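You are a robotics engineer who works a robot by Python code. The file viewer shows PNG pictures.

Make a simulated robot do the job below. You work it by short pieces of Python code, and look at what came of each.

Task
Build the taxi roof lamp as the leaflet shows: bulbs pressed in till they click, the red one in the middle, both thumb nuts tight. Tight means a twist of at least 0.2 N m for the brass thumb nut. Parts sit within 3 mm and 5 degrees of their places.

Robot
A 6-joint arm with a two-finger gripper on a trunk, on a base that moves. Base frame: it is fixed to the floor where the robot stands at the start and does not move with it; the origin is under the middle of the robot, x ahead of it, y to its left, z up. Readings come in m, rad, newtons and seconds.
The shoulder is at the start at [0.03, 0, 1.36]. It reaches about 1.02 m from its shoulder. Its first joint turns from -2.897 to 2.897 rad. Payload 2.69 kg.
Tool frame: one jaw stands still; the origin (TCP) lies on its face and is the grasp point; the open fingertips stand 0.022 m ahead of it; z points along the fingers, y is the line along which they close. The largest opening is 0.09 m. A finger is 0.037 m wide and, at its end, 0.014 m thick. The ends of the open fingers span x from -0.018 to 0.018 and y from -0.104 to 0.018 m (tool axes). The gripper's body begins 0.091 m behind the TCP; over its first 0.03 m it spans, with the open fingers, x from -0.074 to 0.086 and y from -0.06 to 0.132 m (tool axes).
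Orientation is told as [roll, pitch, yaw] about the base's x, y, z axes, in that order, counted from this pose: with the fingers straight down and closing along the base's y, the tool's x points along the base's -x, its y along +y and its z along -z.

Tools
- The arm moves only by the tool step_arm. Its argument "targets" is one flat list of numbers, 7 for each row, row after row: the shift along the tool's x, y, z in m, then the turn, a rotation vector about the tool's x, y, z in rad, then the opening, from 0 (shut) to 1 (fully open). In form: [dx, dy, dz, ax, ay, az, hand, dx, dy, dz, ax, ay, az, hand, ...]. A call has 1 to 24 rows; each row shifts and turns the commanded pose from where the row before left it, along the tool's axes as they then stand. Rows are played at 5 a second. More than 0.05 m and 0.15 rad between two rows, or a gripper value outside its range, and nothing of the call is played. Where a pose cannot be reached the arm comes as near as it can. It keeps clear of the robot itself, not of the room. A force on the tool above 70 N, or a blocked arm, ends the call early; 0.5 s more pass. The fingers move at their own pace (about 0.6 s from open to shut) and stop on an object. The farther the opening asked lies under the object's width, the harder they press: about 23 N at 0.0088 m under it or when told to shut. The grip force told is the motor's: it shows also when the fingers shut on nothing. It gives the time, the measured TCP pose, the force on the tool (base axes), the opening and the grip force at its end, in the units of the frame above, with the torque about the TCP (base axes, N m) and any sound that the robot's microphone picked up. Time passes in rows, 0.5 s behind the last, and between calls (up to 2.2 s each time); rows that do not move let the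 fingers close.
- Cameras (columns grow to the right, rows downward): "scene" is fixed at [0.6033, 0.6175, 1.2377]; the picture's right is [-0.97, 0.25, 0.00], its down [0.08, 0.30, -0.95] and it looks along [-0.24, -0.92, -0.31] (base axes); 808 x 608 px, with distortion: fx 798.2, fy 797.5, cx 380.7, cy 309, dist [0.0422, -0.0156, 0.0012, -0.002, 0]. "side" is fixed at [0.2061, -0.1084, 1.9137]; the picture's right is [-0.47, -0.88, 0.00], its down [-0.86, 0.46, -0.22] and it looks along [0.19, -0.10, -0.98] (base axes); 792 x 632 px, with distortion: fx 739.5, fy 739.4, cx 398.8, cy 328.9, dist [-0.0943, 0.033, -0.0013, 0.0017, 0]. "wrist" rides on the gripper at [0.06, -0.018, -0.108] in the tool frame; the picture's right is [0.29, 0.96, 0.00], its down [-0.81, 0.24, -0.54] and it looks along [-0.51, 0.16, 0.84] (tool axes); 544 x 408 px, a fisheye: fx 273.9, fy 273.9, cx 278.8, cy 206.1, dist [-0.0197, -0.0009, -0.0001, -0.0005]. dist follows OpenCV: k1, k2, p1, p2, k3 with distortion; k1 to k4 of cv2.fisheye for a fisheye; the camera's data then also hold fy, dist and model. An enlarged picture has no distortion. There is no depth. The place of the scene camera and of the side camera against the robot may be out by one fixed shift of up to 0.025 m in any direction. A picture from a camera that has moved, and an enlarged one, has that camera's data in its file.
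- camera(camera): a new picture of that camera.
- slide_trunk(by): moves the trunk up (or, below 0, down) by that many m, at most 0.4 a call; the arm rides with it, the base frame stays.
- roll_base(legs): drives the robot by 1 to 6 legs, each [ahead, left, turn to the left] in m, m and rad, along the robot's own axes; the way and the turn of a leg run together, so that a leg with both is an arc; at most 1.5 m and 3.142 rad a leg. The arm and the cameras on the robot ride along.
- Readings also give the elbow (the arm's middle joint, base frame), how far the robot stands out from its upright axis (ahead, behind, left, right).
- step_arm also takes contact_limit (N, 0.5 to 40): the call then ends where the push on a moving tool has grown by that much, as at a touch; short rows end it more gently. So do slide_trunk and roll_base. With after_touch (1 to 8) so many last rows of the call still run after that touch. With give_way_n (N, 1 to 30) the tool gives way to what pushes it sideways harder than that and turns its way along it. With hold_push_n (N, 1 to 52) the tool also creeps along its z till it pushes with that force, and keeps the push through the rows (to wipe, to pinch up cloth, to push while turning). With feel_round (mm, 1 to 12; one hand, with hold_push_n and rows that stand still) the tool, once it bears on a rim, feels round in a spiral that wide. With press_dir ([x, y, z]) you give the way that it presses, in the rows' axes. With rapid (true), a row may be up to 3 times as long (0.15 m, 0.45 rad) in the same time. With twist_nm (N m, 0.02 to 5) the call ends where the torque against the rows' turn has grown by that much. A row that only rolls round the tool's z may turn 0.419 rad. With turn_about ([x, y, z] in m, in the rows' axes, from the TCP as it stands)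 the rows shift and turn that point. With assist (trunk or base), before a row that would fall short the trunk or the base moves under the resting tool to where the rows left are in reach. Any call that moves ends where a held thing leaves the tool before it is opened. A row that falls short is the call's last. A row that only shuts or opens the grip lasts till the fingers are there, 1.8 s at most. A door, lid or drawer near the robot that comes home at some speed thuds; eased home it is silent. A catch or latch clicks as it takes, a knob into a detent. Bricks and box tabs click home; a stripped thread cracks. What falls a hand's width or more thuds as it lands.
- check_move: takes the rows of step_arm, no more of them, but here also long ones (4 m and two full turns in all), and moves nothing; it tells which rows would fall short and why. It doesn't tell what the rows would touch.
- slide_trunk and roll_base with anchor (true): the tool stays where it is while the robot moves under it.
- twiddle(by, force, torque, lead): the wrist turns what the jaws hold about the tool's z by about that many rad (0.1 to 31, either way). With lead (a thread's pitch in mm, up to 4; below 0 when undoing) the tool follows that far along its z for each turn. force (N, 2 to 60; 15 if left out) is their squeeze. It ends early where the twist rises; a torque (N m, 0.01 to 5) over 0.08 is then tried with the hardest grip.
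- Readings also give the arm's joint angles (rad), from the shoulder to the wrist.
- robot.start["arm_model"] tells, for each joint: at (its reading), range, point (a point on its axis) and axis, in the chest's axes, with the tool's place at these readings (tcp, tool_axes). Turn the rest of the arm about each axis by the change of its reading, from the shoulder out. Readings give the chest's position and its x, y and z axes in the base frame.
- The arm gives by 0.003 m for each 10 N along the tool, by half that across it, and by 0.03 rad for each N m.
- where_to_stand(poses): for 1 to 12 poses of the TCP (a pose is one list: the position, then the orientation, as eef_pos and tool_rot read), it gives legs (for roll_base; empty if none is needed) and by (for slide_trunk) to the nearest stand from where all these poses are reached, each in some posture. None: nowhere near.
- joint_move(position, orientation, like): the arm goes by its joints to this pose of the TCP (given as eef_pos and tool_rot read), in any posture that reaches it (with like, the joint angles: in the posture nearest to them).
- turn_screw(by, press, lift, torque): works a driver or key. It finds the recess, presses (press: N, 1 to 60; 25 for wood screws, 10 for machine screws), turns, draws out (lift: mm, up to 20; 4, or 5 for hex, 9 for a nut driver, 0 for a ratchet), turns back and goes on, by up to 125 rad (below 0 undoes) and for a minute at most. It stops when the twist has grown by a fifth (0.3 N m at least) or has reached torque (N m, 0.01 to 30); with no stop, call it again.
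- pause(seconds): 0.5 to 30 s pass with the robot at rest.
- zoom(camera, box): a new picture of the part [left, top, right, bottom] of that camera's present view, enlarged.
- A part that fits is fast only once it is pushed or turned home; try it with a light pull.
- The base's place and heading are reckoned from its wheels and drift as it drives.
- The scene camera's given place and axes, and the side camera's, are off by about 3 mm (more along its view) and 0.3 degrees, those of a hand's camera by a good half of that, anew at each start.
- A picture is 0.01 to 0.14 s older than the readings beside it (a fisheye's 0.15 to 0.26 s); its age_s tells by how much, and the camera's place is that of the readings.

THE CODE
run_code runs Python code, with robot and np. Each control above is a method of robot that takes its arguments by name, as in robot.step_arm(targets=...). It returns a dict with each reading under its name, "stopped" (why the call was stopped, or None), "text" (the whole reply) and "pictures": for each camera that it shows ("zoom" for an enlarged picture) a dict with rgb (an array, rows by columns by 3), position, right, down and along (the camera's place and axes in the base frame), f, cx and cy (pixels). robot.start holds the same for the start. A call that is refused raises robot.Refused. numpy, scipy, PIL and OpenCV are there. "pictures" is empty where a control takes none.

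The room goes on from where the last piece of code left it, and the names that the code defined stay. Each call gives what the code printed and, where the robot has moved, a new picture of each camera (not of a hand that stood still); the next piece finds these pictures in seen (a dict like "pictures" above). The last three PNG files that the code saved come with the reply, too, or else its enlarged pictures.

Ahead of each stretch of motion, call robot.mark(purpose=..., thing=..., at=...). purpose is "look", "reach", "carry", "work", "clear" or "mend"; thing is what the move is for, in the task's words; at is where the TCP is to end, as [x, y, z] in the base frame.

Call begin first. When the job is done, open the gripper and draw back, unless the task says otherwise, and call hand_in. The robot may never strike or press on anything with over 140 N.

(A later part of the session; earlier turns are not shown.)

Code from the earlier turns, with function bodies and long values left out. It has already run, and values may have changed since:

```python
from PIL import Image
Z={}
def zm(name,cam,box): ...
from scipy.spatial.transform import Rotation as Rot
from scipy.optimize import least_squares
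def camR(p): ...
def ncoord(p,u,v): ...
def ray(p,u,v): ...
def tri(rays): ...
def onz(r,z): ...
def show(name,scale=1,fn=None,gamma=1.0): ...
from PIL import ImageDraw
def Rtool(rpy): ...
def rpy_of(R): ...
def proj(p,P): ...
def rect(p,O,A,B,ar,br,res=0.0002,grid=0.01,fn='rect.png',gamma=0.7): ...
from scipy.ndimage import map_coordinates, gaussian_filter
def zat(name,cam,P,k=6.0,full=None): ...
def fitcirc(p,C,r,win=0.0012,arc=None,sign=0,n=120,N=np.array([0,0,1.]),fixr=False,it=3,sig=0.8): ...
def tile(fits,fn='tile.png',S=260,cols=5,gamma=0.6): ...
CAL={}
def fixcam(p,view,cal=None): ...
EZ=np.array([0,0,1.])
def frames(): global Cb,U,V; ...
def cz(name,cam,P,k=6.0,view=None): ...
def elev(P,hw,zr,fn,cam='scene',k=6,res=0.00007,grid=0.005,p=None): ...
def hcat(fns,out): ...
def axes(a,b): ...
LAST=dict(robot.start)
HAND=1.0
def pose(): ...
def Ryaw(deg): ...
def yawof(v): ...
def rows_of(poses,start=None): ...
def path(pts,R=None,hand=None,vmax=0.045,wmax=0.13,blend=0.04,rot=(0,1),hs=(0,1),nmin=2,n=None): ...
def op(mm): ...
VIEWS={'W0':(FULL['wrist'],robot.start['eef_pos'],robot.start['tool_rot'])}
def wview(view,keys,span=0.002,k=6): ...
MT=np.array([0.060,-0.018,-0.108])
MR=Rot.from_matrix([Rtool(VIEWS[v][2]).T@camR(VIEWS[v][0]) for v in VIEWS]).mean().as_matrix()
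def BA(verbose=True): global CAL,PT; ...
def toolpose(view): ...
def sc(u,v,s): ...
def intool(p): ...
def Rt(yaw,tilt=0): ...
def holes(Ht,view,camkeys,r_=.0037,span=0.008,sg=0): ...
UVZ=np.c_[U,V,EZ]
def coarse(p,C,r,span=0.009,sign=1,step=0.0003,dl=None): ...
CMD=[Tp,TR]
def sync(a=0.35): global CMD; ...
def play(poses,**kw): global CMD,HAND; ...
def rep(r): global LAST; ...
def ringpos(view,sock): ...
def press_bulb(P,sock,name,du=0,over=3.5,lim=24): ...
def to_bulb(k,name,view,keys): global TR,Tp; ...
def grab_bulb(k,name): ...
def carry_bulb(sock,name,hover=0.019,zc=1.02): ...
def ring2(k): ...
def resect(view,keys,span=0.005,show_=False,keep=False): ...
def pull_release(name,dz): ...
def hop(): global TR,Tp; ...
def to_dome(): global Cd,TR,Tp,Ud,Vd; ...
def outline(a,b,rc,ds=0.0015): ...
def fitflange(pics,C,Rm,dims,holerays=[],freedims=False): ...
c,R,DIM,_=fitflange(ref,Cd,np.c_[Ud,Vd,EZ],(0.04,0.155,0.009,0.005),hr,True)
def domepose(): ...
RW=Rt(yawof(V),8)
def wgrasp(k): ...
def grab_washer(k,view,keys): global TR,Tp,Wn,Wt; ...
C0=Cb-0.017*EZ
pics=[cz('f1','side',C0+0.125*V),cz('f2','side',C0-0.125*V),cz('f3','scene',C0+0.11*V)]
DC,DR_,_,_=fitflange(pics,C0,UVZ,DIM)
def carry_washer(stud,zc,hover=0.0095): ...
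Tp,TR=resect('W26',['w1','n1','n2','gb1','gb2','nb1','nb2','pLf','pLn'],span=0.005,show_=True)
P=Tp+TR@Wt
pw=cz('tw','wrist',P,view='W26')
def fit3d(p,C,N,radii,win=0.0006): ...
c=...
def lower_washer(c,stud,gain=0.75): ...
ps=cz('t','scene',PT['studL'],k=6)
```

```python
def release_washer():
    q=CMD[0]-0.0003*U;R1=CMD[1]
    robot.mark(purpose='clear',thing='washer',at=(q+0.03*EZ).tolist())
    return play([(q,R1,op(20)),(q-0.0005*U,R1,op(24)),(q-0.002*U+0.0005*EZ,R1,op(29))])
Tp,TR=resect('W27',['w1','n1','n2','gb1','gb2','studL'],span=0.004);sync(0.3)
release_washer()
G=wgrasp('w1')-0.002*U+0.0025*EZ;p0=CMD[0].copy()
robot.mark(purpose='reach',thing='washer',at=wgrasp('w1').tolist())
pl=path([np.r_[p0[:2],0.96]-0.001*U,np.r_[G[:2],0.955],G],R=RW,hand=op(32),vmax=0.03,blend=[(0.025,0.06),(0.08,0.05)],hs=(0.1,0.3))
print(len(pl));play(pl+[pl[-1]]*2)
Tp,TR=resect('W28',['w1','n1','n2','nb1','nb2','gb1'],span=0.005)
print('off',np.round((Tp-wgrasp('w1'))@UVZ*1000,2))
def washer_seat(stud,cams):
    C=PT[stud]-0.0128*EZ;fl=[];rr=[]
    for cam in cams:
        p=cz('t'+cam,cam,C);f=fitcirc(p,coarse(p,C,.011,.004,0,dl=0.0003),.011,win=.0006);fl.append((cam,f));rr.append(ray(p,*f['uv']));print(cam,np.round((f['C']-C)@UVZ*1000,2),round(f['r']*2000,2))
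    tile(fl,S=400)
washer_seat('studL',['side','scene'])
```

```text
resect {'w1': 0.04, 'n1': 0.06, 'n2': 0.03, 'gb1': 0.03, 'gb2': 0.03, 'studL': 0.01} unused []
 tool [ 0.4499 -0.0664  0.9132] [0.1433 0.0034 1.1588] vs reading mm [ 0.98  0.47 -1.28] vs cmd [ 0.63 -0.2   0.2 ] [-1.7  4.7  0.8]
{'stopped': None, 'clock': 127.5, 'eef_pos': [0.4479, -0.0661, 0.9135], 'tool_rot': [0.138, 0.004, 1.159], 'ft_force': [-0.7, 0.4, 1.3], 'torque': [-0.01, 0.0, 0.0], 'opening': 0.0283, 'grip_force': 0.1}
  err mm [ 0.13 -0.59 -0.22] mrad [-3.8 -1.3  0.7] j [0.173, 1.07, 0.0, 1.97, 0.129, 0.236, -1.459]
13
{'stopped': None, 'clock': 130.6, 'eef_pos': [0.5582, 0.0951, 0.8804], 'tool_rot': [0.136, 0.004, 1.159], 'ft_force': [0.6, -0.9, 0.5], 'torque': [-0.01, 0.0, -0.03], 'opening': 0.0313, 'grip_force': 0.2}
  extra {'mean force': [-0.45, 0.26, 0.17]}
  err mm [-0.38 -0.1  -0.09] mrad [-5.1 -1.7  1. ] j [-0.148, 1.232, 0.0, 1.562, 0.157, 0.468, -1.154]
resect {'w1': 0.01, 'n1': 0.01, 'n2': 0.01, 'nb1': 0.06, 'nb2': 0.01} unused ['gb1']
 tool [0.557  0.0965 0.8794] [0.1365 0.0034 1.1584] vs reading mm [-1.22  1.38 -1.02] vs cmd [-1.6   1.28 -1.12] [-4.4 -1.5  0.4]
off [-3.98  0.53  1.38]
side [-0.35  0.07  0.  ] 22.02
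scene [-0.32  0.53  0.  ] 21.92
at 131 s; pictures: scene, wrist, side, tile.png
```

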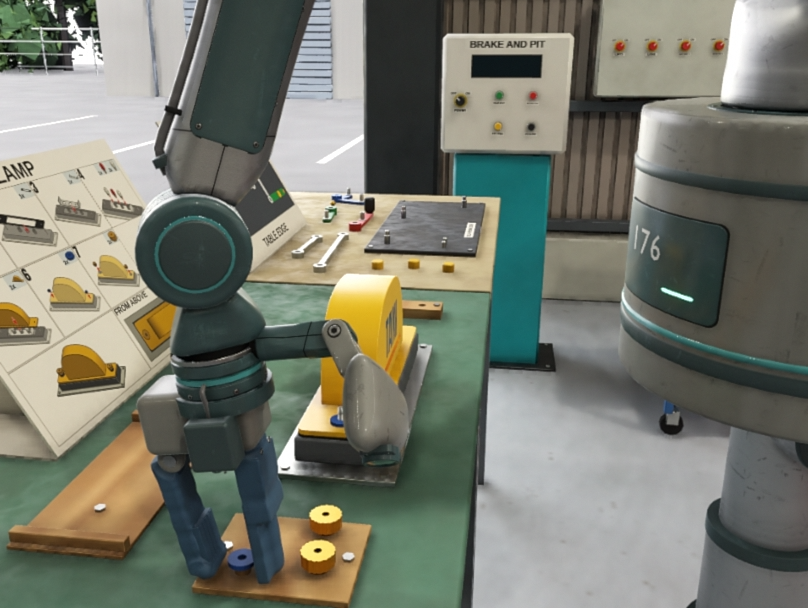

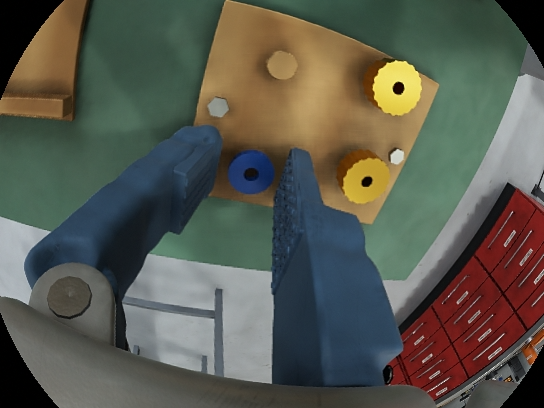

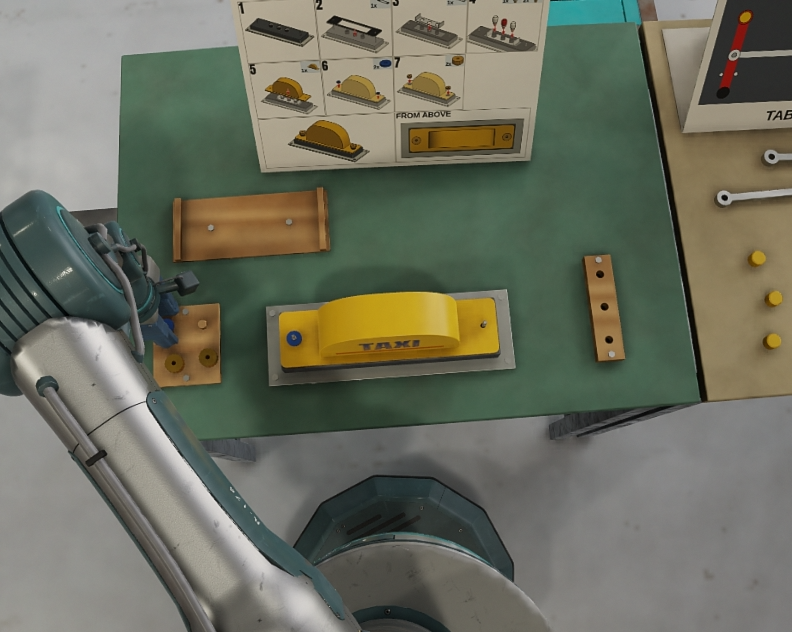

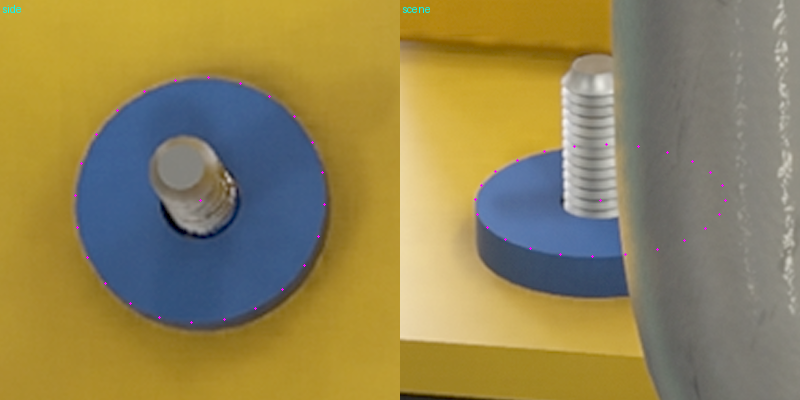

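```python
def grab_washer(k,view,keys):
    global Tp,TR,Wt,Wn
    sync(0.4);G=wgrasp(k)-0.0008*U+0.0003*V
    robot.mark(purpose='reach',thing='washer',at=G.tolist())
    r=play([((Tp+G)/2,RW,op(28.2)),(G,RW,op(25.1)),(G,RW,op(22)),(G,RW,op(18.9)),(G,RW,op(15.8))])
    Tp,TR=resect(view,keys,span=0.005)
    print('off',np.round((Tp-G)@UVZ*1000,2))
    pw=cz('tw','wrist',PT[k],view=view);ps=cz('t','scene',PT[k],k=6)
    for pp in([pw],[pw,ps]):
        c,n,e=fit3d(pp,PT[k],EZ,[.0035,.011]);Wt=TR.T@(c-Tp);Wn=TR.T@n
        print(np.round((c-PT[k])@UVZ*1000,2),np.round(n@UVZ,3),round(e,3),'in tool',np.round(Wt*1000,2))
    return 0.0205<r['opening']<0.022 and n[2]>0.998 and e<0.08
if grab_washer('w1','W29',['n1','n2','nb1','nb2']):
    sync(0.4);G=PT['studR']+0.0095*EZ-RW@Wt;p0=CMD[0].copy()
    robot.mark(purpose='carry',thing='washer',at=(G-0.015*EZ).tolist())
    pl=path([np.r_[p0[:2],1.05],np.r_[G[:2],1.05],G],R=RW,vmax=0.042,blend=[(0.15,0.22),(0.06,0.075)])
    print(len(pl));play(pl+[pl[-1]]*2)
    Tp,TR=resect('W30',['pRn','pRf','gb1','gb2'],span=0.005,show_=True)
    P=Tp+TR@Wt;print('model',np.round((P-PT['studR'])@UVZ*1000,2))
    pw=cz('tw','wrist',P,k=2.5,view='W30');show('tw',1.8,gamma=0.7)
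```

```text
{'stopped': None, 'clock': 132.3, 'eef_pos': [0.5617, 0.0944, 0.8774], 'tool_rot': [0.144, -0.002, 1.16], 'ft_force': [0.3, 1.3, 0.3], 'torque': [0.01, -0.03, 0.01], 'opening': 0.0212, 'grip_force': 12.5}
  extra {'mean force': [0.05, 0.02, 0.41]}
  err mm [ 1.9  -0.59 -0.59] mrad [3.6 3.2 2. ] j [-0.143, 1.241, 0.0, 1.548, 0.168, 0.476, -1.171]
resect {'n1': 0.01, 'n2': 0.01, 'nb1': 0.05, 'nb2': 0.09} unused []
 tool [0.5599 0.0949 0.8777] [ 0.1437 -0.0026  1.1594] vs reading mm [-1.8   0.49  0.32] vs cmd [ 0.1  -0.1  -0.27] [4.  2.7 1.4]
off [ 0.13 -0.05 -0.27]
[-1.19 -0.42  0.18] [-0.015  0.002  1.   ] 0.038 in tool [  0.71 -10.15   9.15]
[-1.19 -0.43  0.2 ] [-0.016  0.002  1.   ] 0.028 in tool [  0.72 -10.14   9.13]
21
{'stopped': None, 'clock': 137.7, 'eef_pos': [0.3437, -0.3123, 0.925], 'tool_rot': [0.141, -0.002, 1.157], 'ft_force': [0.1, -0.9, -0.3], 'torque': [-0.04, 0.04, 0.0], 'opening': 0.0212, 'grip_force': 13.1}
  extra {'mean force': [0.19, -0.15, -0.02]}
  err mm [ 2.18 -0.1  -1.99] mrad [ 2.4  0.5 -1. ] j [0.761, 1.049, 0.0, 1.934, -0.161, 0.291, -1.761]
resect {'pRn': 0.12, 'pRf': 0.16} unused ['gb1', 'gb2']
 tool [ 0.3438 -0.3129  0.926 ] [ 0.1403 -0.0015  1.1575] vs reading mm [ 0.09 -0.63  0.99] vs cmd [ 2.27 -0.73 -0.99] [ 1.6  0.  -0.5]
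model [2.36 0.25 8.5 ]
at 138 s; pictures: scene, wrist, side, tile.png, tile0.png, v_tw.png
```

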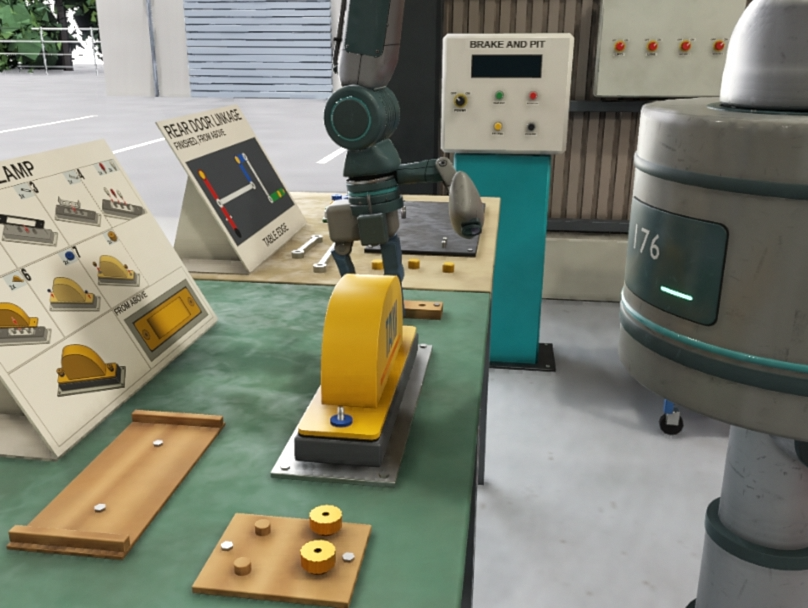

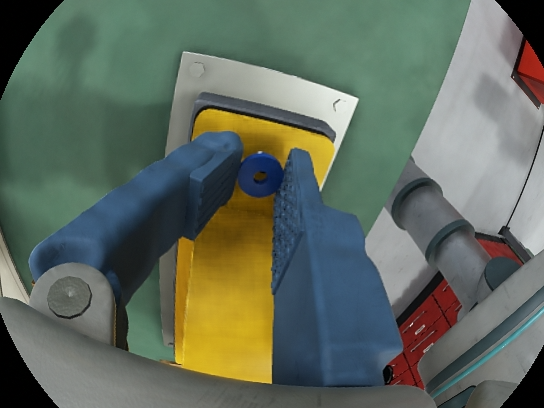

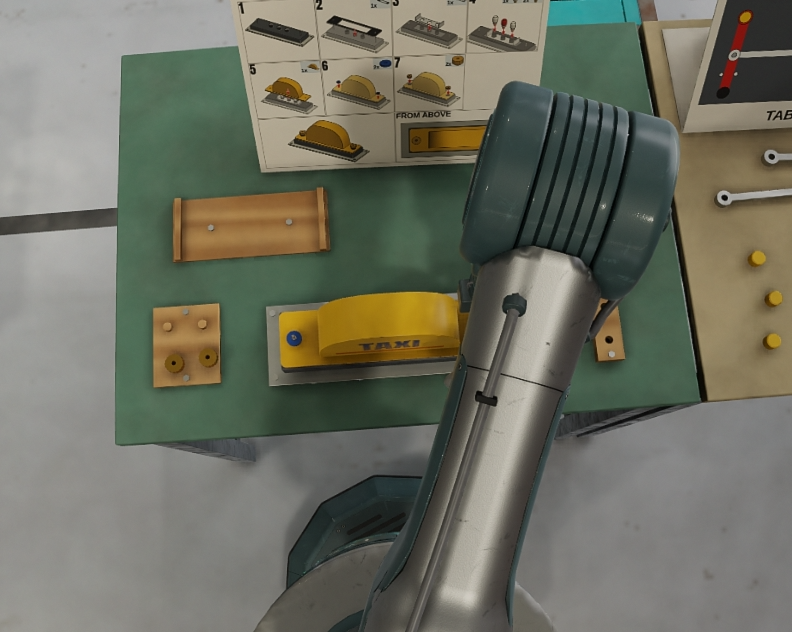

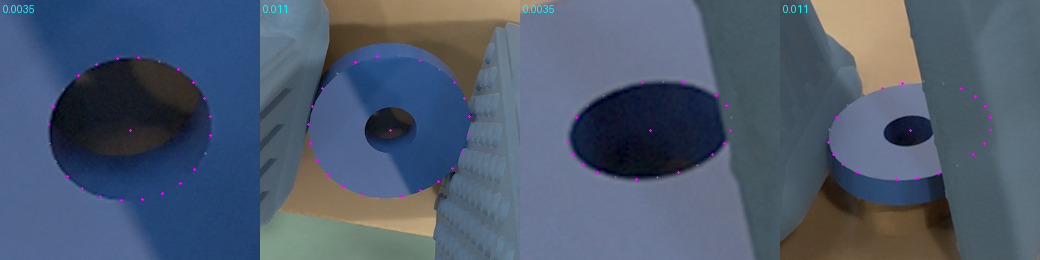

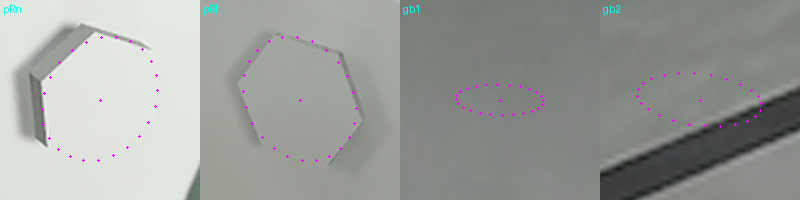

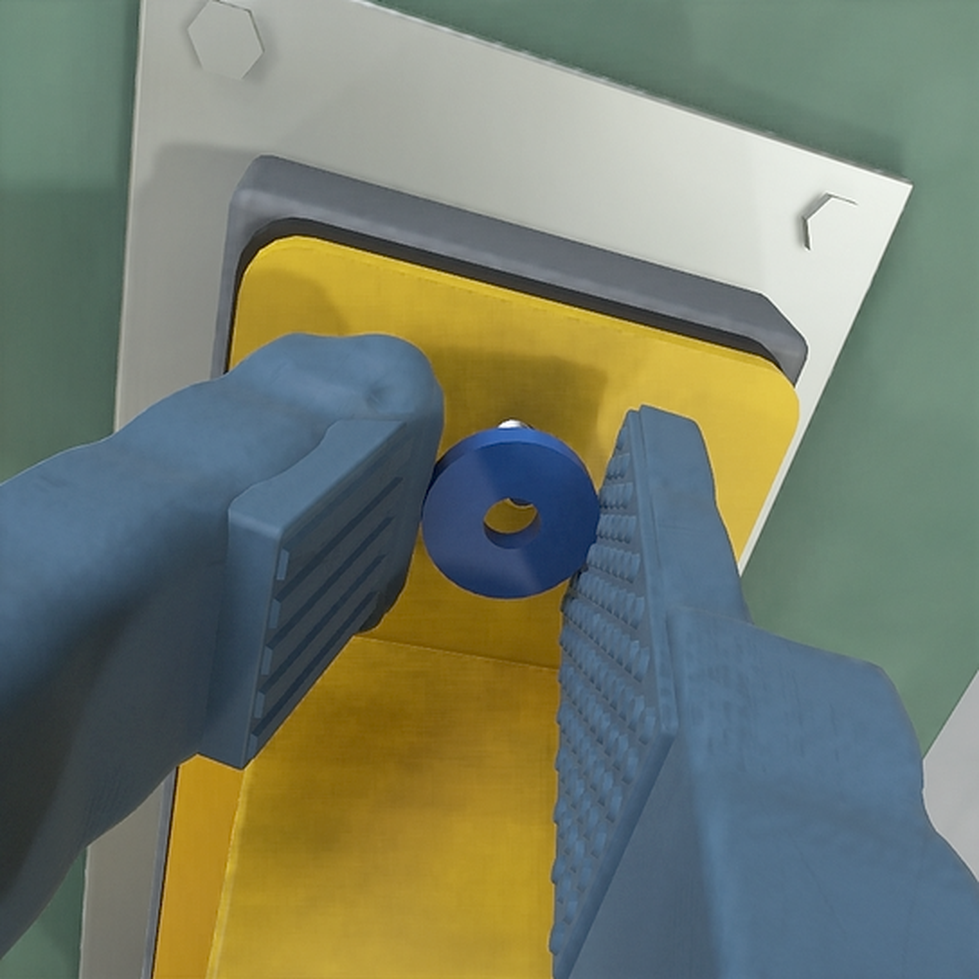

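```python
def resect_flange(view,stud,extra=[]):
    global Tp,TR
    w=robot.camera(camera='wrist')['pictures']['wrist'];VIEWS[view]=(w,LAST['eef_pos'],LAST['tool_rot']);CAL.pop(view,None)
    o,R=np.array(w['position']),camR(w);tp,tR=pose();sg=1 if stud=='studL' else -1
    S0=PT[stud]-0.017*EZ
    raws=[cz('f','wrist',S0+du*U+sg*0.005*V,k=4,view=view)['raw'] for du in(0.022,-0.022)]
    ch=[gaussian_filter(p['rgb'][...,0].astype(float)-p['rgb'][...,2],0.8) for p in raws]
    Q,N=outline(*DIM[:3]);keep=Q[:,1]*sg>0.1;Q=DC+Q[keep]@DR_.T;N=N[keep]@DR_.T
    x=np.zeros(6)
    for win in(0.003,0.0015,0.0006):
        CAL[view]=x;obs=[]
        for raw,g in zip(raws,ch):
            p=fixcam(raw,view)
            bot=((p['position']-Q)*N).sum(1)>0;E=Q-np.outer(bot,EZ)*0.005;T=np.cross(EZ,N)
            uv=proj(p,E);t=proj(p,E+1e-4*T)-uv;n=np.c_[t[:,1],-t[:,0]];n/=np.linalg.norm(n,axis=1)[:,None]
            n*=np.sign(((proj(p,E+1e-4*N)-uv)*n).sum(1))[:,None]
            wpx=win*p['f']/0.14;s=np.linspace(-wpx,wpx,81);S=uv[:,None]+s[None,:,None]*n[:,None]
            Hh,Ww=g.shape;ins=(uv[:,0]>wpx)&(uv[:,0]<Ww-wpx)&(uv[:,1]>wpx)&(uv[:,1]<Hh-wpx)
            val=map_coordinates(g,[S[...,1],S[...,0]],order=3,prefilter=False,mode='nearest');gr=-np.gradient(val,axis=1)/(s[1]-s[0]);k=gr.argmax(1)
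            ok=ins&(gr.max(1)>10)&(k>0)&(k<80)&(val[:,-1]<25)&(val[:,-1]>-28)&(val[:,0]>45)
            e=S[np.arange(len(k)),k];obs.append((raw,E[ok],e[ok],n[ok]))
        def res(x):
            cal={**CAL,view:x};out=[]
            for raw,E,e,n in obs:
                if len(E): out.append(((proj(fixcam(raw,view,cal),E)-e)*n).sum(1)/1.5)
            out.append(x/np.array([.0009]*3+[.002]*3));out.append((o+R@x[:3]-tp-tR@MT)/0.0008)
            out.append(Rot.from_matrix(R@Rot.from_rotvec(x[3:]).as_matrix()@MR.T@tR.T).as_rotvec()/0.002)
            return np.concatenate(out)
        s_=least_squares(res,x,x_scale=1e-3,loss='soft_l1');x=s_.x
    CAL[view]=x;Tp,TR=toolpose(view)
    print('flange n',[len(q[1]) for q in obs],'med px',round(np.median(np.abs(s_.fun))*1.5,2),'tool',Tp,rpy_of(TR),'vs reading',np.round((Tp-tp)*1000,2))
def overlay(p,circles,fn,scale=1.6,gamma=0.6):
    im=Image.fromarray((255*(p['rgb']/255.)**gamma).astype(np.uint8));im=im.resize((int(im.width*scale),int(im.height*scale)),Image.LANCZOS);d=ImageDraw.Draw(im)
    th=np.linspace(0,2*np.pi,36,endpoint=False)
    for C,r_ in circles:
        for u,v in (proj(p,C+r_*np.c_[np.cos(th),np.sin(th),0*th])+.5)*scale-.5: d.ellipse([u-1,v-1,u+1,v+1],fill=(255,0,255))
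    im.save(fn)
resect_flange('W30','studR')
P=Tp+TR@Wt;print('model',np.round((P-PT['studR'])@UVZ*1000,2))
pw=cz('tw','wrist',P,k=8,view='W30')
c,n,e=fit3d(pw,P,EZ,[.0035,.011]);print(np.round((c-PT['studR'])@UVZ*1000,2),np.round(n@UVZ,3),round(e,3))
overlay(pw,[(PT['studR'],.002),(PT['studR']-0.0168*EZ,.003)],'e1.png')
```

```text
flange n [51, 66] med px 0.1 tool [ 0.3436 -0.313   0.9271] [ 0.1406 -0.0017  1.158 ] vs reading [-0.11 -0.66  2.11]
model [2.19 0.15 9.61]
[2.2  0.05 9.84] [-0.017  0.008  1.   ] 0.04
at 138 s; pictures: tile.png, e1.png
```

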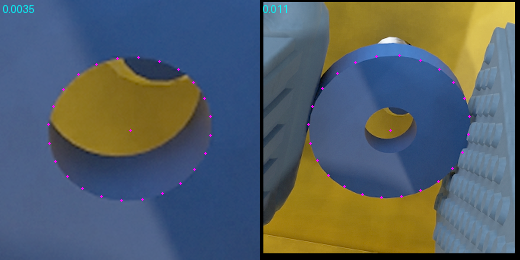

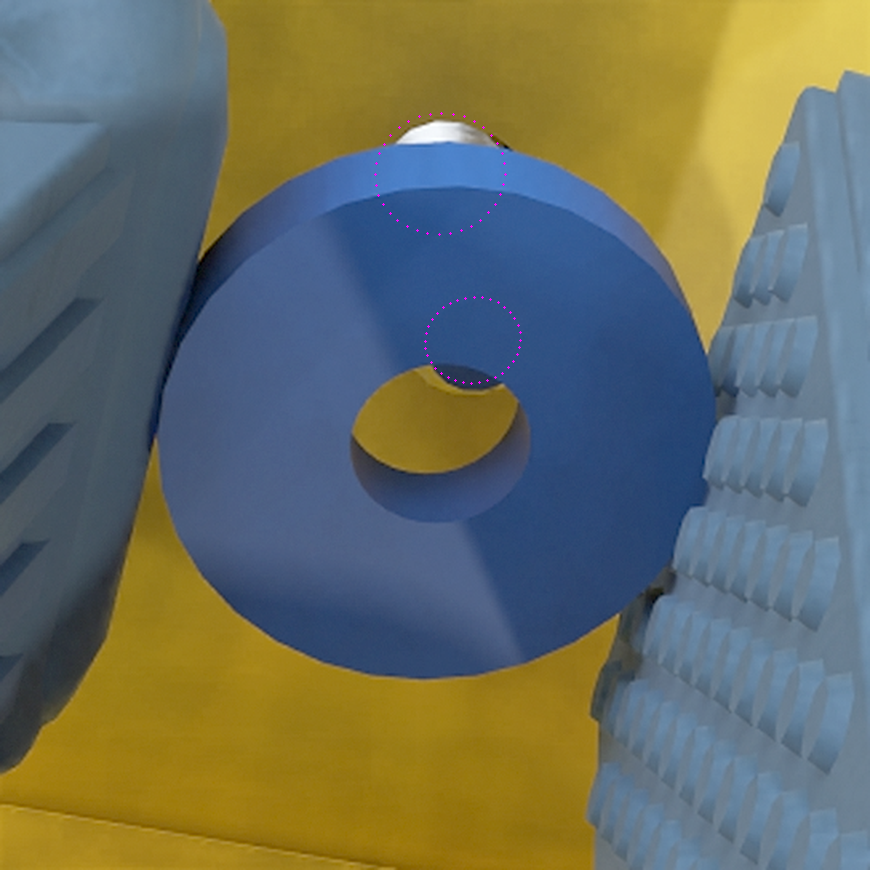

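```python
r=lower_washer(P-0.0003*V-0.0003*EZ,'studR',gain=0.85)
Tp,TR=resect('W31',['studR','pRn','pRf'],span=0.004)
print('model',np.round((Tp+TR@Wt-PT['studR'])@UVZ*1000,2))
zm('tw','wrist',[215,135,305,225]);show('tw',1.2,gamma=0.7)
```

```text
{'stopped': None, 'clock': 139.4, 'eef_pos': [0.343, -0.311, 0.9136], 'tool_rot': [0.141, -0.002, 1.157], 'ft_force': [-0.4, -0.4, 0.1], 'torque': [-0.01, 0.02, 0.02], 'opening': 0.0212, 'grip_force': 13.1}
  err mm [1.06 1.1  0.4 ] mrad [ 2.4  0.5 -1. ] j [0.761, 1.079, 0.0, 1.92, -0.169, 0.274, -1.752]
resect {'studR': 0.02, 'pRn': 0.05, 'pRf': 0.12} unused []
 tool [ 0.3419 -0.3118  0.9142] [ 0.139  -0.0021  1.1585] vs reading mm [-1.12 -0.82  0.62] vs cmd [-0.06  0.28  1.03] [ 1.6 -1.4  0.5]
model [ 0.18  0.51 -3.26]
at 139 s; pictures: scene, wrist, side, v_tw.png
```

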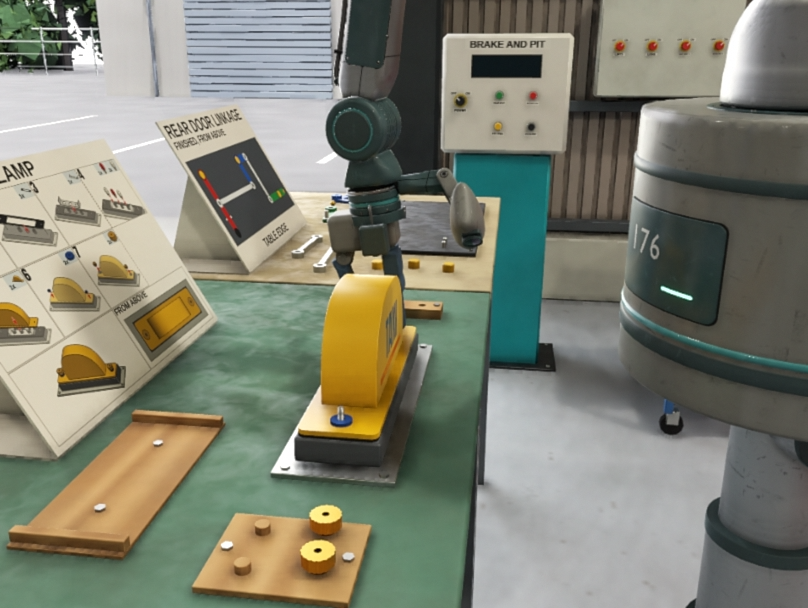

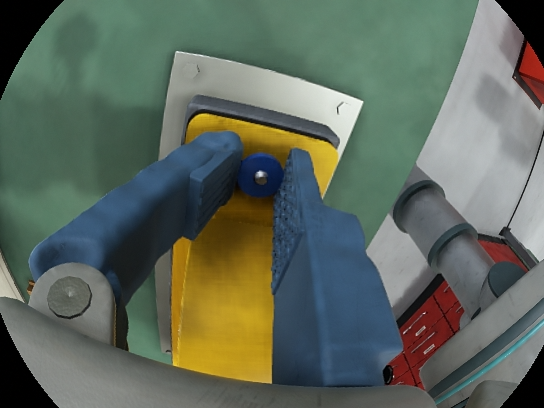

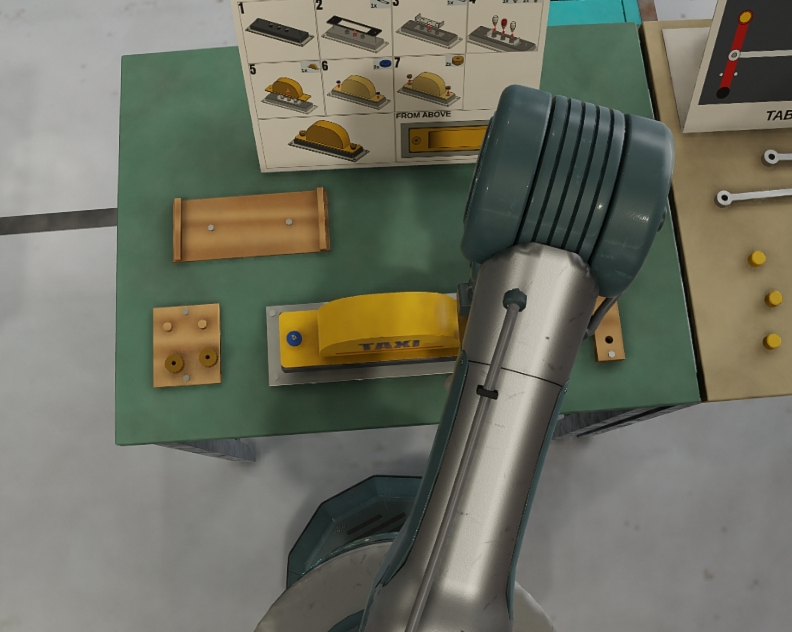

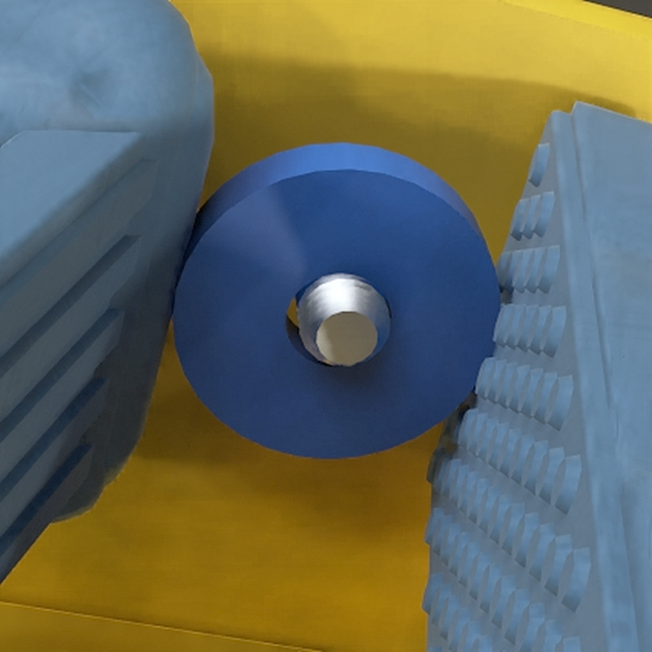

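```python
p=fixcam(Z['c_grip2'],'scene');T0,R0t=toolpose('W0')
for nm,uv in{'housing corner':(597,126),'lens':(545,93),'fixed tip':(415,549),'dark box':(300,75)}.items():
    o,d=ray(p,*uv);o=R0t.T@(o-T0);d=R0t.T@d
    print(nm,[np.round((o+d*(y-o[1])/d[1])*1000,1) for y in((0.09,0.11,0.13) if nm in('housing corner','lens') else (0.01,))])
show('c_grip2',1,gamma=0.7)
```

```text
housing corner [array([-13.1,  90. , -79.4]), array([-25.3, 110. , -80.3]), array([-37.4, 130. , -81.2])]
lens [array([-26.6,  90. , -86.5]), array([-38.5, 110. , -87.3]), array([-50.4, 130. , -88. ])]
fixed tip [array([-2.9, 10. , 22. ])]
dark box [array([-43.2,  10. , -88.1])]
at 139 s; pictures: v_c_grip2.png
```

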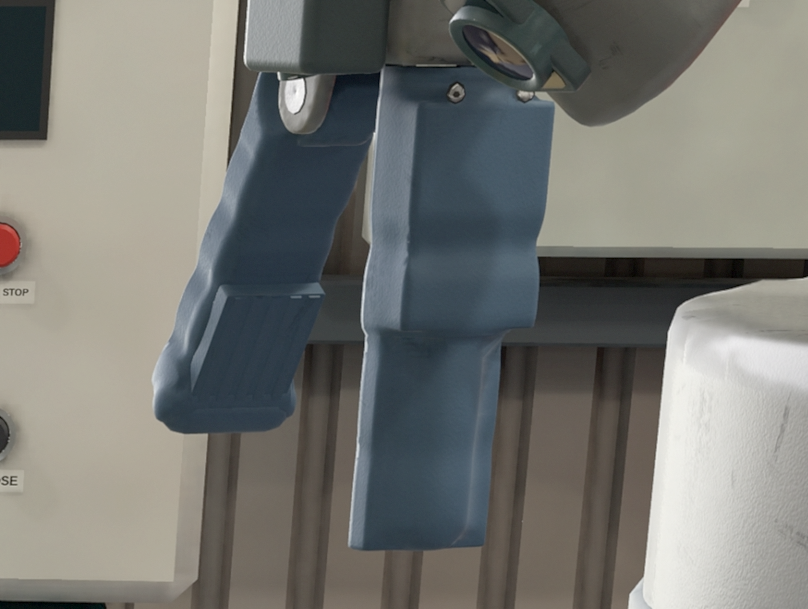

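```python
sync(0.3);CMD[0]=CMD[0].copy()
q=CMD[0]-0.0003*U-0.0003*V-0.001*EZ;R1=CMD[1]
robot.mark(purpose='clear',thing='washer',at=(q+0.03*EZ).tolist())
play([(q,R1,op(20)),(q-0.0005*U,R1,op(24)),(q-0.002*U+0.0005*EZ,R1,op(29))])
RN=Ryaw(30);Nt=np.array([0,-0.0126,0.0071])
def ngrasp(k,R): return PT[k]-R@Nt
G=ngrasp('n1',RN)+0.0025*RN[:,1]+0.003*EZ;p0=CMD[0].copy()
robot.mark(purpose='reach',thing='thumb nut',at=ngrasp('n1',RN).tolist())
pl=path([np.r_[p0[:2],1.05]-0.001*U,np.r_[G[:2],1.05],G],R=RN,hand=op(37),vmax=0.042,blend=[(0.075,0.06),(0.2,0.14)],hs=(0.2,0.5),rot=(0.25,0.85))
print(len(pl));play(pl+[pl[-1]]*2)
Tp,TR=resect('W32',['n1','n2','nb1','nb2','gb1','gb2'],span=0.005)
print('off',np.round(RN.T@(Tp-ngrasp('n1',RN))*1000,2))
washer_seat('studR',['side'])
p=cz('t','scene',PT['n1'],k=6);show('t',1.2,gamma=0.7)
```

```text
{'stopped': None, 'clock': 140.4, 'eef_pos': [0.339, -0.3109, 0.9119], 'tool_rot': [0.138, -0.003, 1.16], 'ft_force': [-0.3, 3.1, 3.8], 'torque': [0.01, -0.11, 0.03], 'opening': 0.0284, 'grip_force': 0.1}
  err mm [-0.65  0.28 -1.82] mrad [ 1.6 -2.3  1.8] j [0.764, 1.08, 0.0, 1.925, -0.169, 0.269, -1.759]
22
{'stopped': None, 'clock': 145.9, 'eef_pos': [0.5048, 0.1162, 0.8821], 'tool_rot': [-0.003, -0.002, 0.523], 'ft_force': [-0.4, -0.7, 0.3], 'torque': [0.03, -0.02, 0.0], 'opening': 0.037, 'grip_force': 0.0}
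  extra {'mean force': [-0.12, 0.24, -0.02]}
  err mm [0.39 0.21 0.95] mrad [-1.6 -3.2 -0.6] j [-0.241, 1.159, 0.0, 1.829, -0.012, 0.148, -0.271]
resect {'n1': 0.05, 'n2': 0.04, 'nb2': 0.06, 'gb1': 0.08} unused ['nb1', 'gb2']
 tool [0.502 0.118 0.881] [-0.0023 -0.0013  0.5245] vs reading mm [-2.79  1.77 -1.06] vs cmd [-2.39  1.98 -0.11] [-1.3 -2.3  0.9]
off [ 1.08  5.41 -2.89]
side [-0.37  0.14  0.  ] 22.0
at 146 s; pictures: scene, wrist, side, tile.png, v_t.png
```

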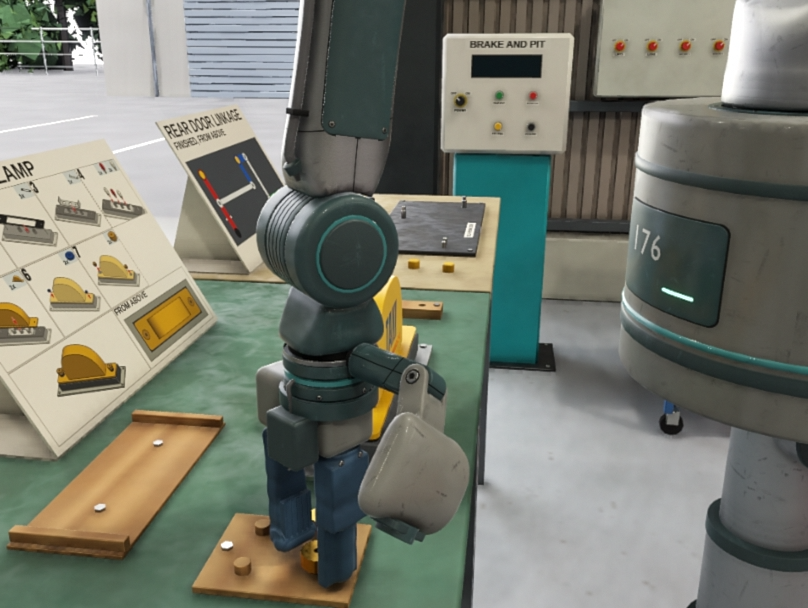

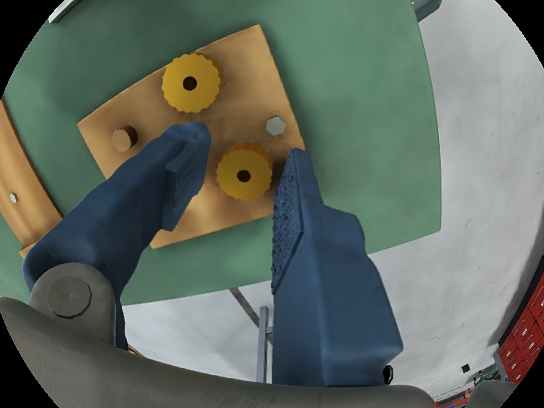

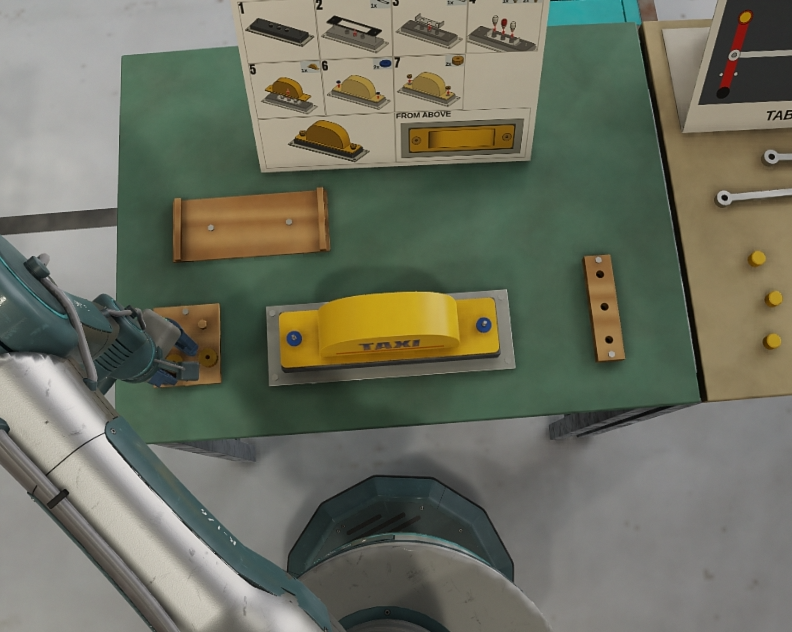

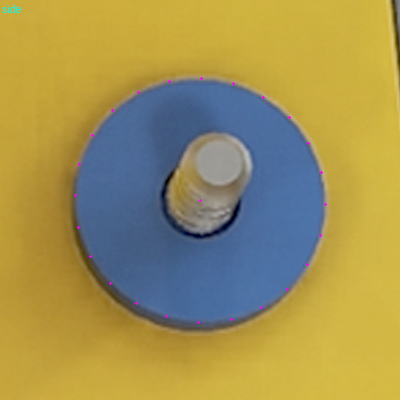

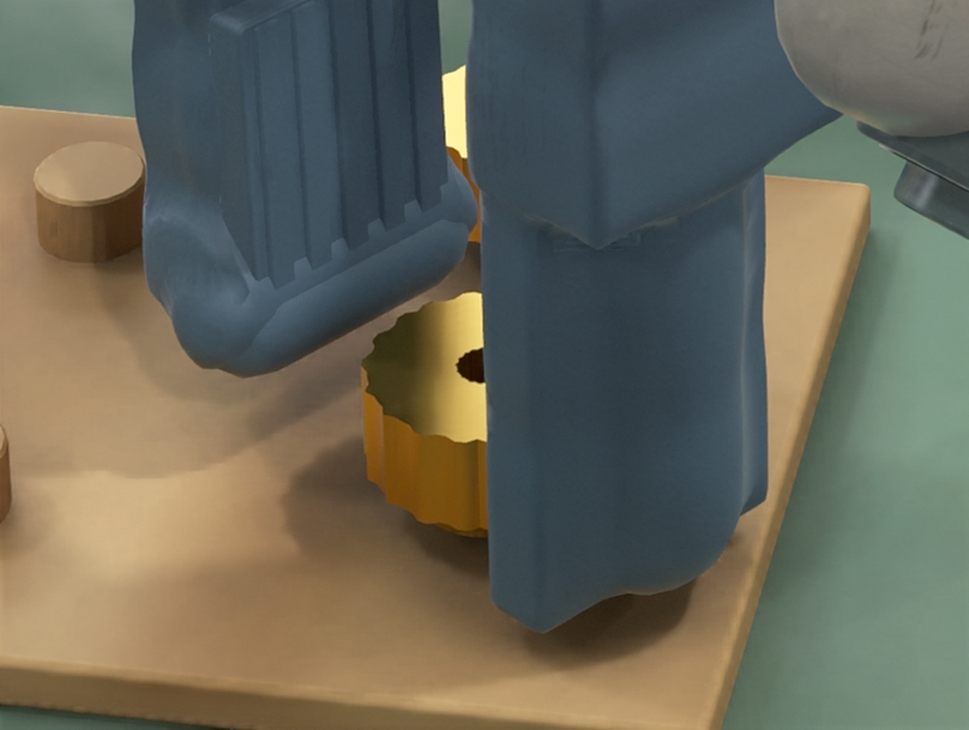

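```python
def dome_now():
    global DC,DR_
    C0=Cb-0.017*EZ
    pics=[cz('f1','side',C0+0.125*V),cz('f2','side',C0-0.125*V)]
    DC,DR_,_,_=fitflange(pics,C0,UVZ,DIM)
    o=pics[0]['position'];DC=o+(DC-o)*(C0[2]-o[2])/(DC[2]-o[2])
    rv=Rot.from_matrix(UVZ.T@DR_).as_rotvec();DR_=UVZ@Rot.from_rotvec([0,0,rv[2]]).as_matrix()
    print('dome',np.round((DC-C0)@UVZ*1000,2),rv)
dome_now()
def grab_nut(k,R_,view,keys):
    global Tp,TR,Nh
    sync(0.4);G=ngrasp(k,R_)+0.0005*R_[:,1]
    robot.mark(purpose='reach',thing='thumb nut',at=G.tolist())
    r=play([((Tp+G)/2,R_,op(33.5)),(G,R_,op(30)),(G,R_,op(26.7)),(G,R_,op(23.4)),(G,R_,op(19.5))])
    Tp,TR=resect(view,keys,span=0.005)
    print('off',np.round(R_.T@(Tp-G)*1000,2));fl=[];rr=[]
    for cam in('wrist','scene'):
        p=cz('t',cam,PT[k],view=view if cam=='wrist' else None);f=fitcirc(p,coarse(p,PT[k],.0032,.003,1),.0032,win=.0006);fl.append((cam,f))
        print(cam,np.round((f['C']-PT[k])@UVZ*1000,2),round(f['r']*2000,2))
        if cam=='wrist': Nh=TR.T@(f['C']-Tp)
    print('in tool',np.round(Nh*1000,2));tile(fl);show('t',1.2,gamma=0.7)
    zm('tw','wrist',[215,130,305,220]);show('tw',1.2,gamma=0.7)
grab_nut('n1',RN,'W33',['n2','nb2','gb1','pLf'])
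```

```text
n [163, 165] med px 0.08 dims [ 40.0087 155.0051   8.234    5.0375]
dome [-0.21  0.91  0.  ] [-0.0013  0.0027 -0.0004]
{'stopped': None, 'clock': 147.5, 'eef_pos': [0.5072, 0.1141, 0.878], 'tool_rot': [-0.004, 0.003, 0.524], 'ft_force': [0.3, -1.0, 1.1], 'torque': [0.02, -0.01, -0.03], 'opening': 0.0256, 'grip_force': 14.6}
  extra {'mean force': [0.13, 0.04, 0.79]}
  err mm [ 1.79 -0.16 -0.15] mrad [-5.   0.6  0.4] j [-0.232, 1.168, 0.0, 1.813, -0.016, 0.157, -0.276]
resect {'n2': 0.02, 'nb2': 0.01, 'gb1': 0.1, 'pLf': 0.2} unused []
 tool [0.506  0.113  0.8783] [-0.003   0.0026  0.5235] vs reading mm [-1.22 -1.13  0.28] vs cmd [ 0.57 -1.29  0.13] [-3.9  0.8 -0.1]
off [ 0.15 -1.41 -0.13]
wrist [ 0.74 -0.7   0.  ] 6.56
scene [-3.1  -0.73  0.  ] 6.17
in tool [ -0.05 -12.68   7.27]
at 148 s; pictures: scene, wrist, side, tile.png, v_t.png, v_tw.png
```

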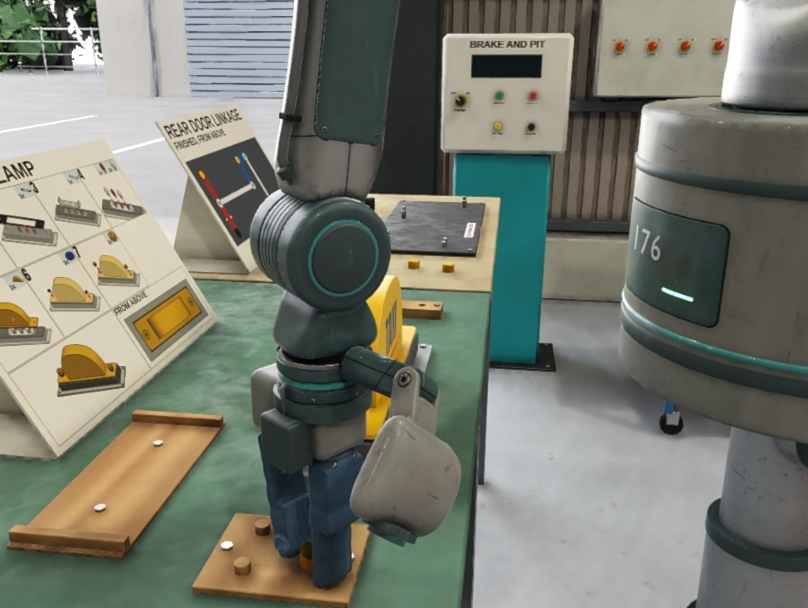

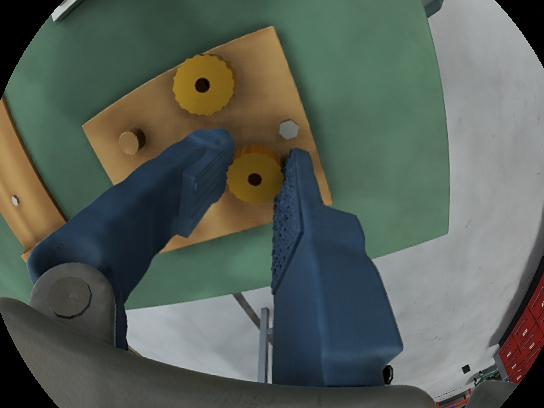

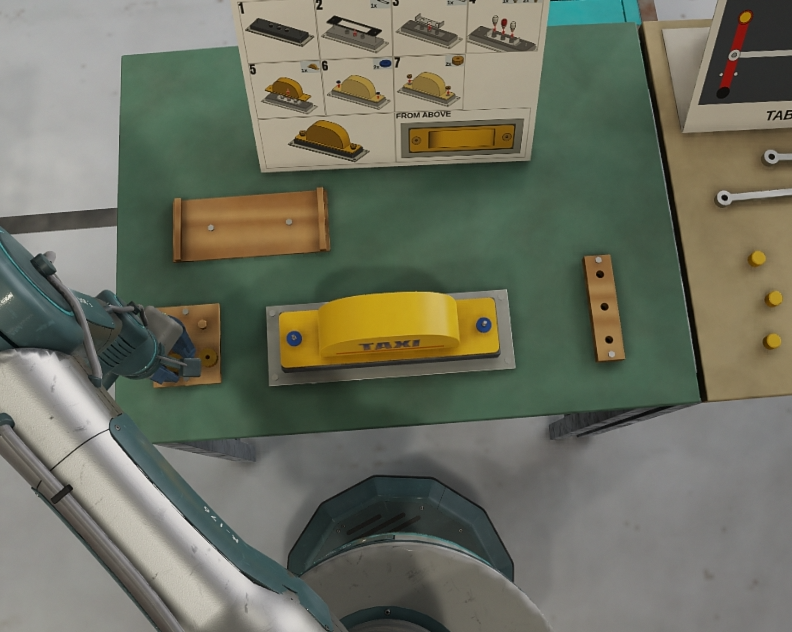

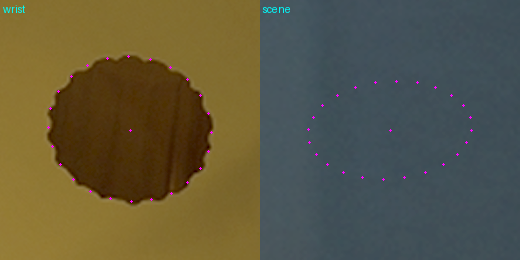

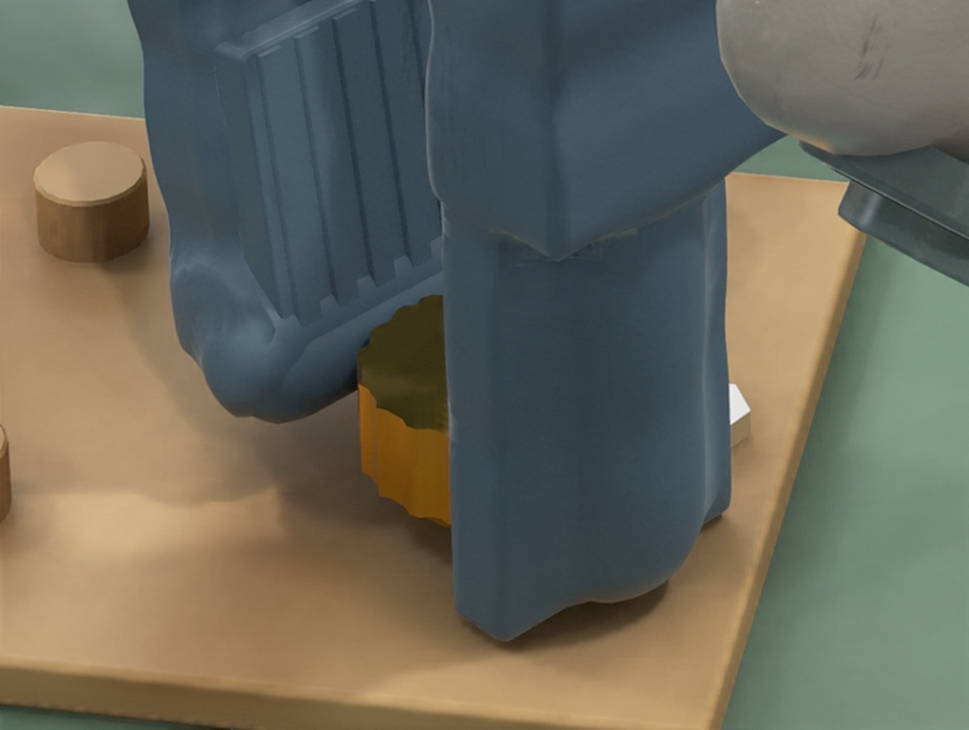

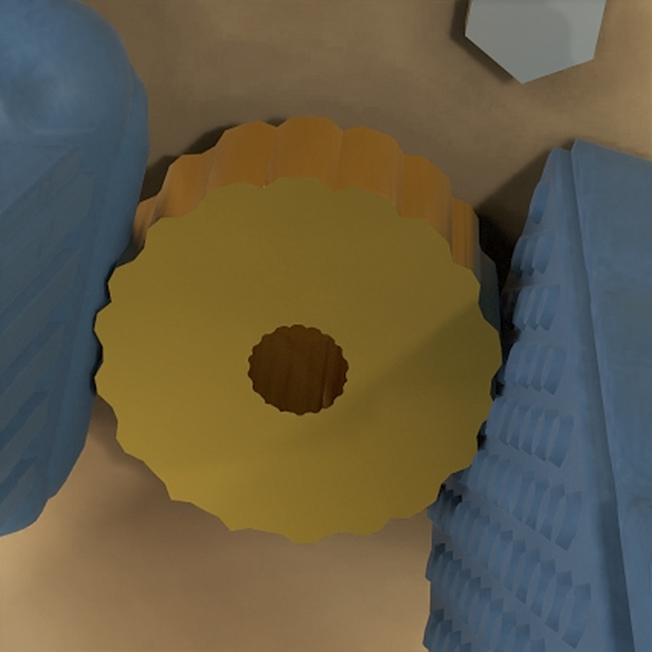

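```python
sync(0.4);RS=Ryaw(95);Nh=np.array([0.0,-0.01268,0.0072])
G=PT['studR']+(0.016+0.0055)*EZ-RS@Nh;p0=CMD[0].copy()
robot.mark(purpose='carry',thing='thumb nut',at=(G-0.007*EZ).tolist())
pl=path([np.r_[p0[:2],1.05],np.r_[G[:2],1.05],G],R=RS,vmax=0.042,blend=[(0.15,0.22),(0.06,0.075)],rot=(0.1,0.8))
print(len(pl),robot.check_move(targets=rows_of(pl))['text']);play(pl+[pl[-1]]*2);print(LAST['text'])
resect_flange('W34','studR')
def nut_now(view,stud):
    P=Tp+TR@Nh
    p=cz('tw','wrist',P,k=6,view=view);f=fitcirc(p,coarse(p,P,.0032,.003,1),.0032,win=.0006)
    d=f['C']+TR[:,2]*0.016-PT[stud];print('nut bottom',np.round(d@UVZ*1000,2),'in tool',np.round(TR.T@(f['C']-Tp)*1000,2),round(f['r']*2000,2))
    WC=PT[stud]-0.0128*EZ-0.00036*U+0.0001*V
    overlay(cz('tw','wrist',PT[stud]-0.003*EZ,k=6,view=view),[(WC,.011),(f['C'],.0133)],'e1.png');return d
d=nut_now('W34','studR')
```

```text
21 every row is in reach
{'stopped': None, 'clock': 152.9, 'eef_pos': [0.3373, -0.3167, 0.9326], 'tool_rot': [0.001, 0.0, 1.656], 'ft_force': [0.2, -0.3, -0.8], 'torque': [0.02, 0.01, 0.01], 'opening': 0.0256, 'grip_force': 14.6}
  extra {'mean force': [-0.11, 0.22, -0.53]}
  err mm [ 0.66  0.79 -3.14] mrad [-0.1  1.  -2.1] j [0.801, 1.011, 0.0, 2.04, 0.007, 0.087, -2.466]
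clock: 152.9
eef_pos: [0.3373, -0.3167, 0.9326]
tool_rot: [0.001, 0.0, 1.656]
ft_force: [0.2, -0.3, -0.8]
mean force: [-0.11, 0.22, -0.53]
torque: [0.02, 0.01, 0.01]
opening: 0.0256
grip_force: 14.6
joint angles: [0.801, 1.011, 0.0, 2.04, 0.007, 0.087, -2.466]
elbow: [0.2838, -0.2621, 1.539]
joints allow a turn about the tool's z of: [5.585, -0.524]
trunk travel left (down, up): [-0.428, 0.112]
robot x, y, heading: [0.002, 0.0012, 0.004]
stands out: [0.399, 0.27, 0.27, 0.403]
chest position: [0.0029, -0.0029, 1.3599]
chest axes: [[1.0, 0.0, -0.0025], [0.0, 1.0, 0.0022], [0.0025, -0.0022, 1.0]]
flange n [66, 53] med px 0.08 tool [ 0.3381 -0.3187  0.9329] [-0.0007  0.0003  1.656 ] vs reading [ 0.84 -1.95  0.28]
nut bottom [ 1.87 -0.5   2.65] in tool [  0.01 -12.67   7.2 ] 6.55
at 153 s; pictures: scene, wrist, side, e1.png
```

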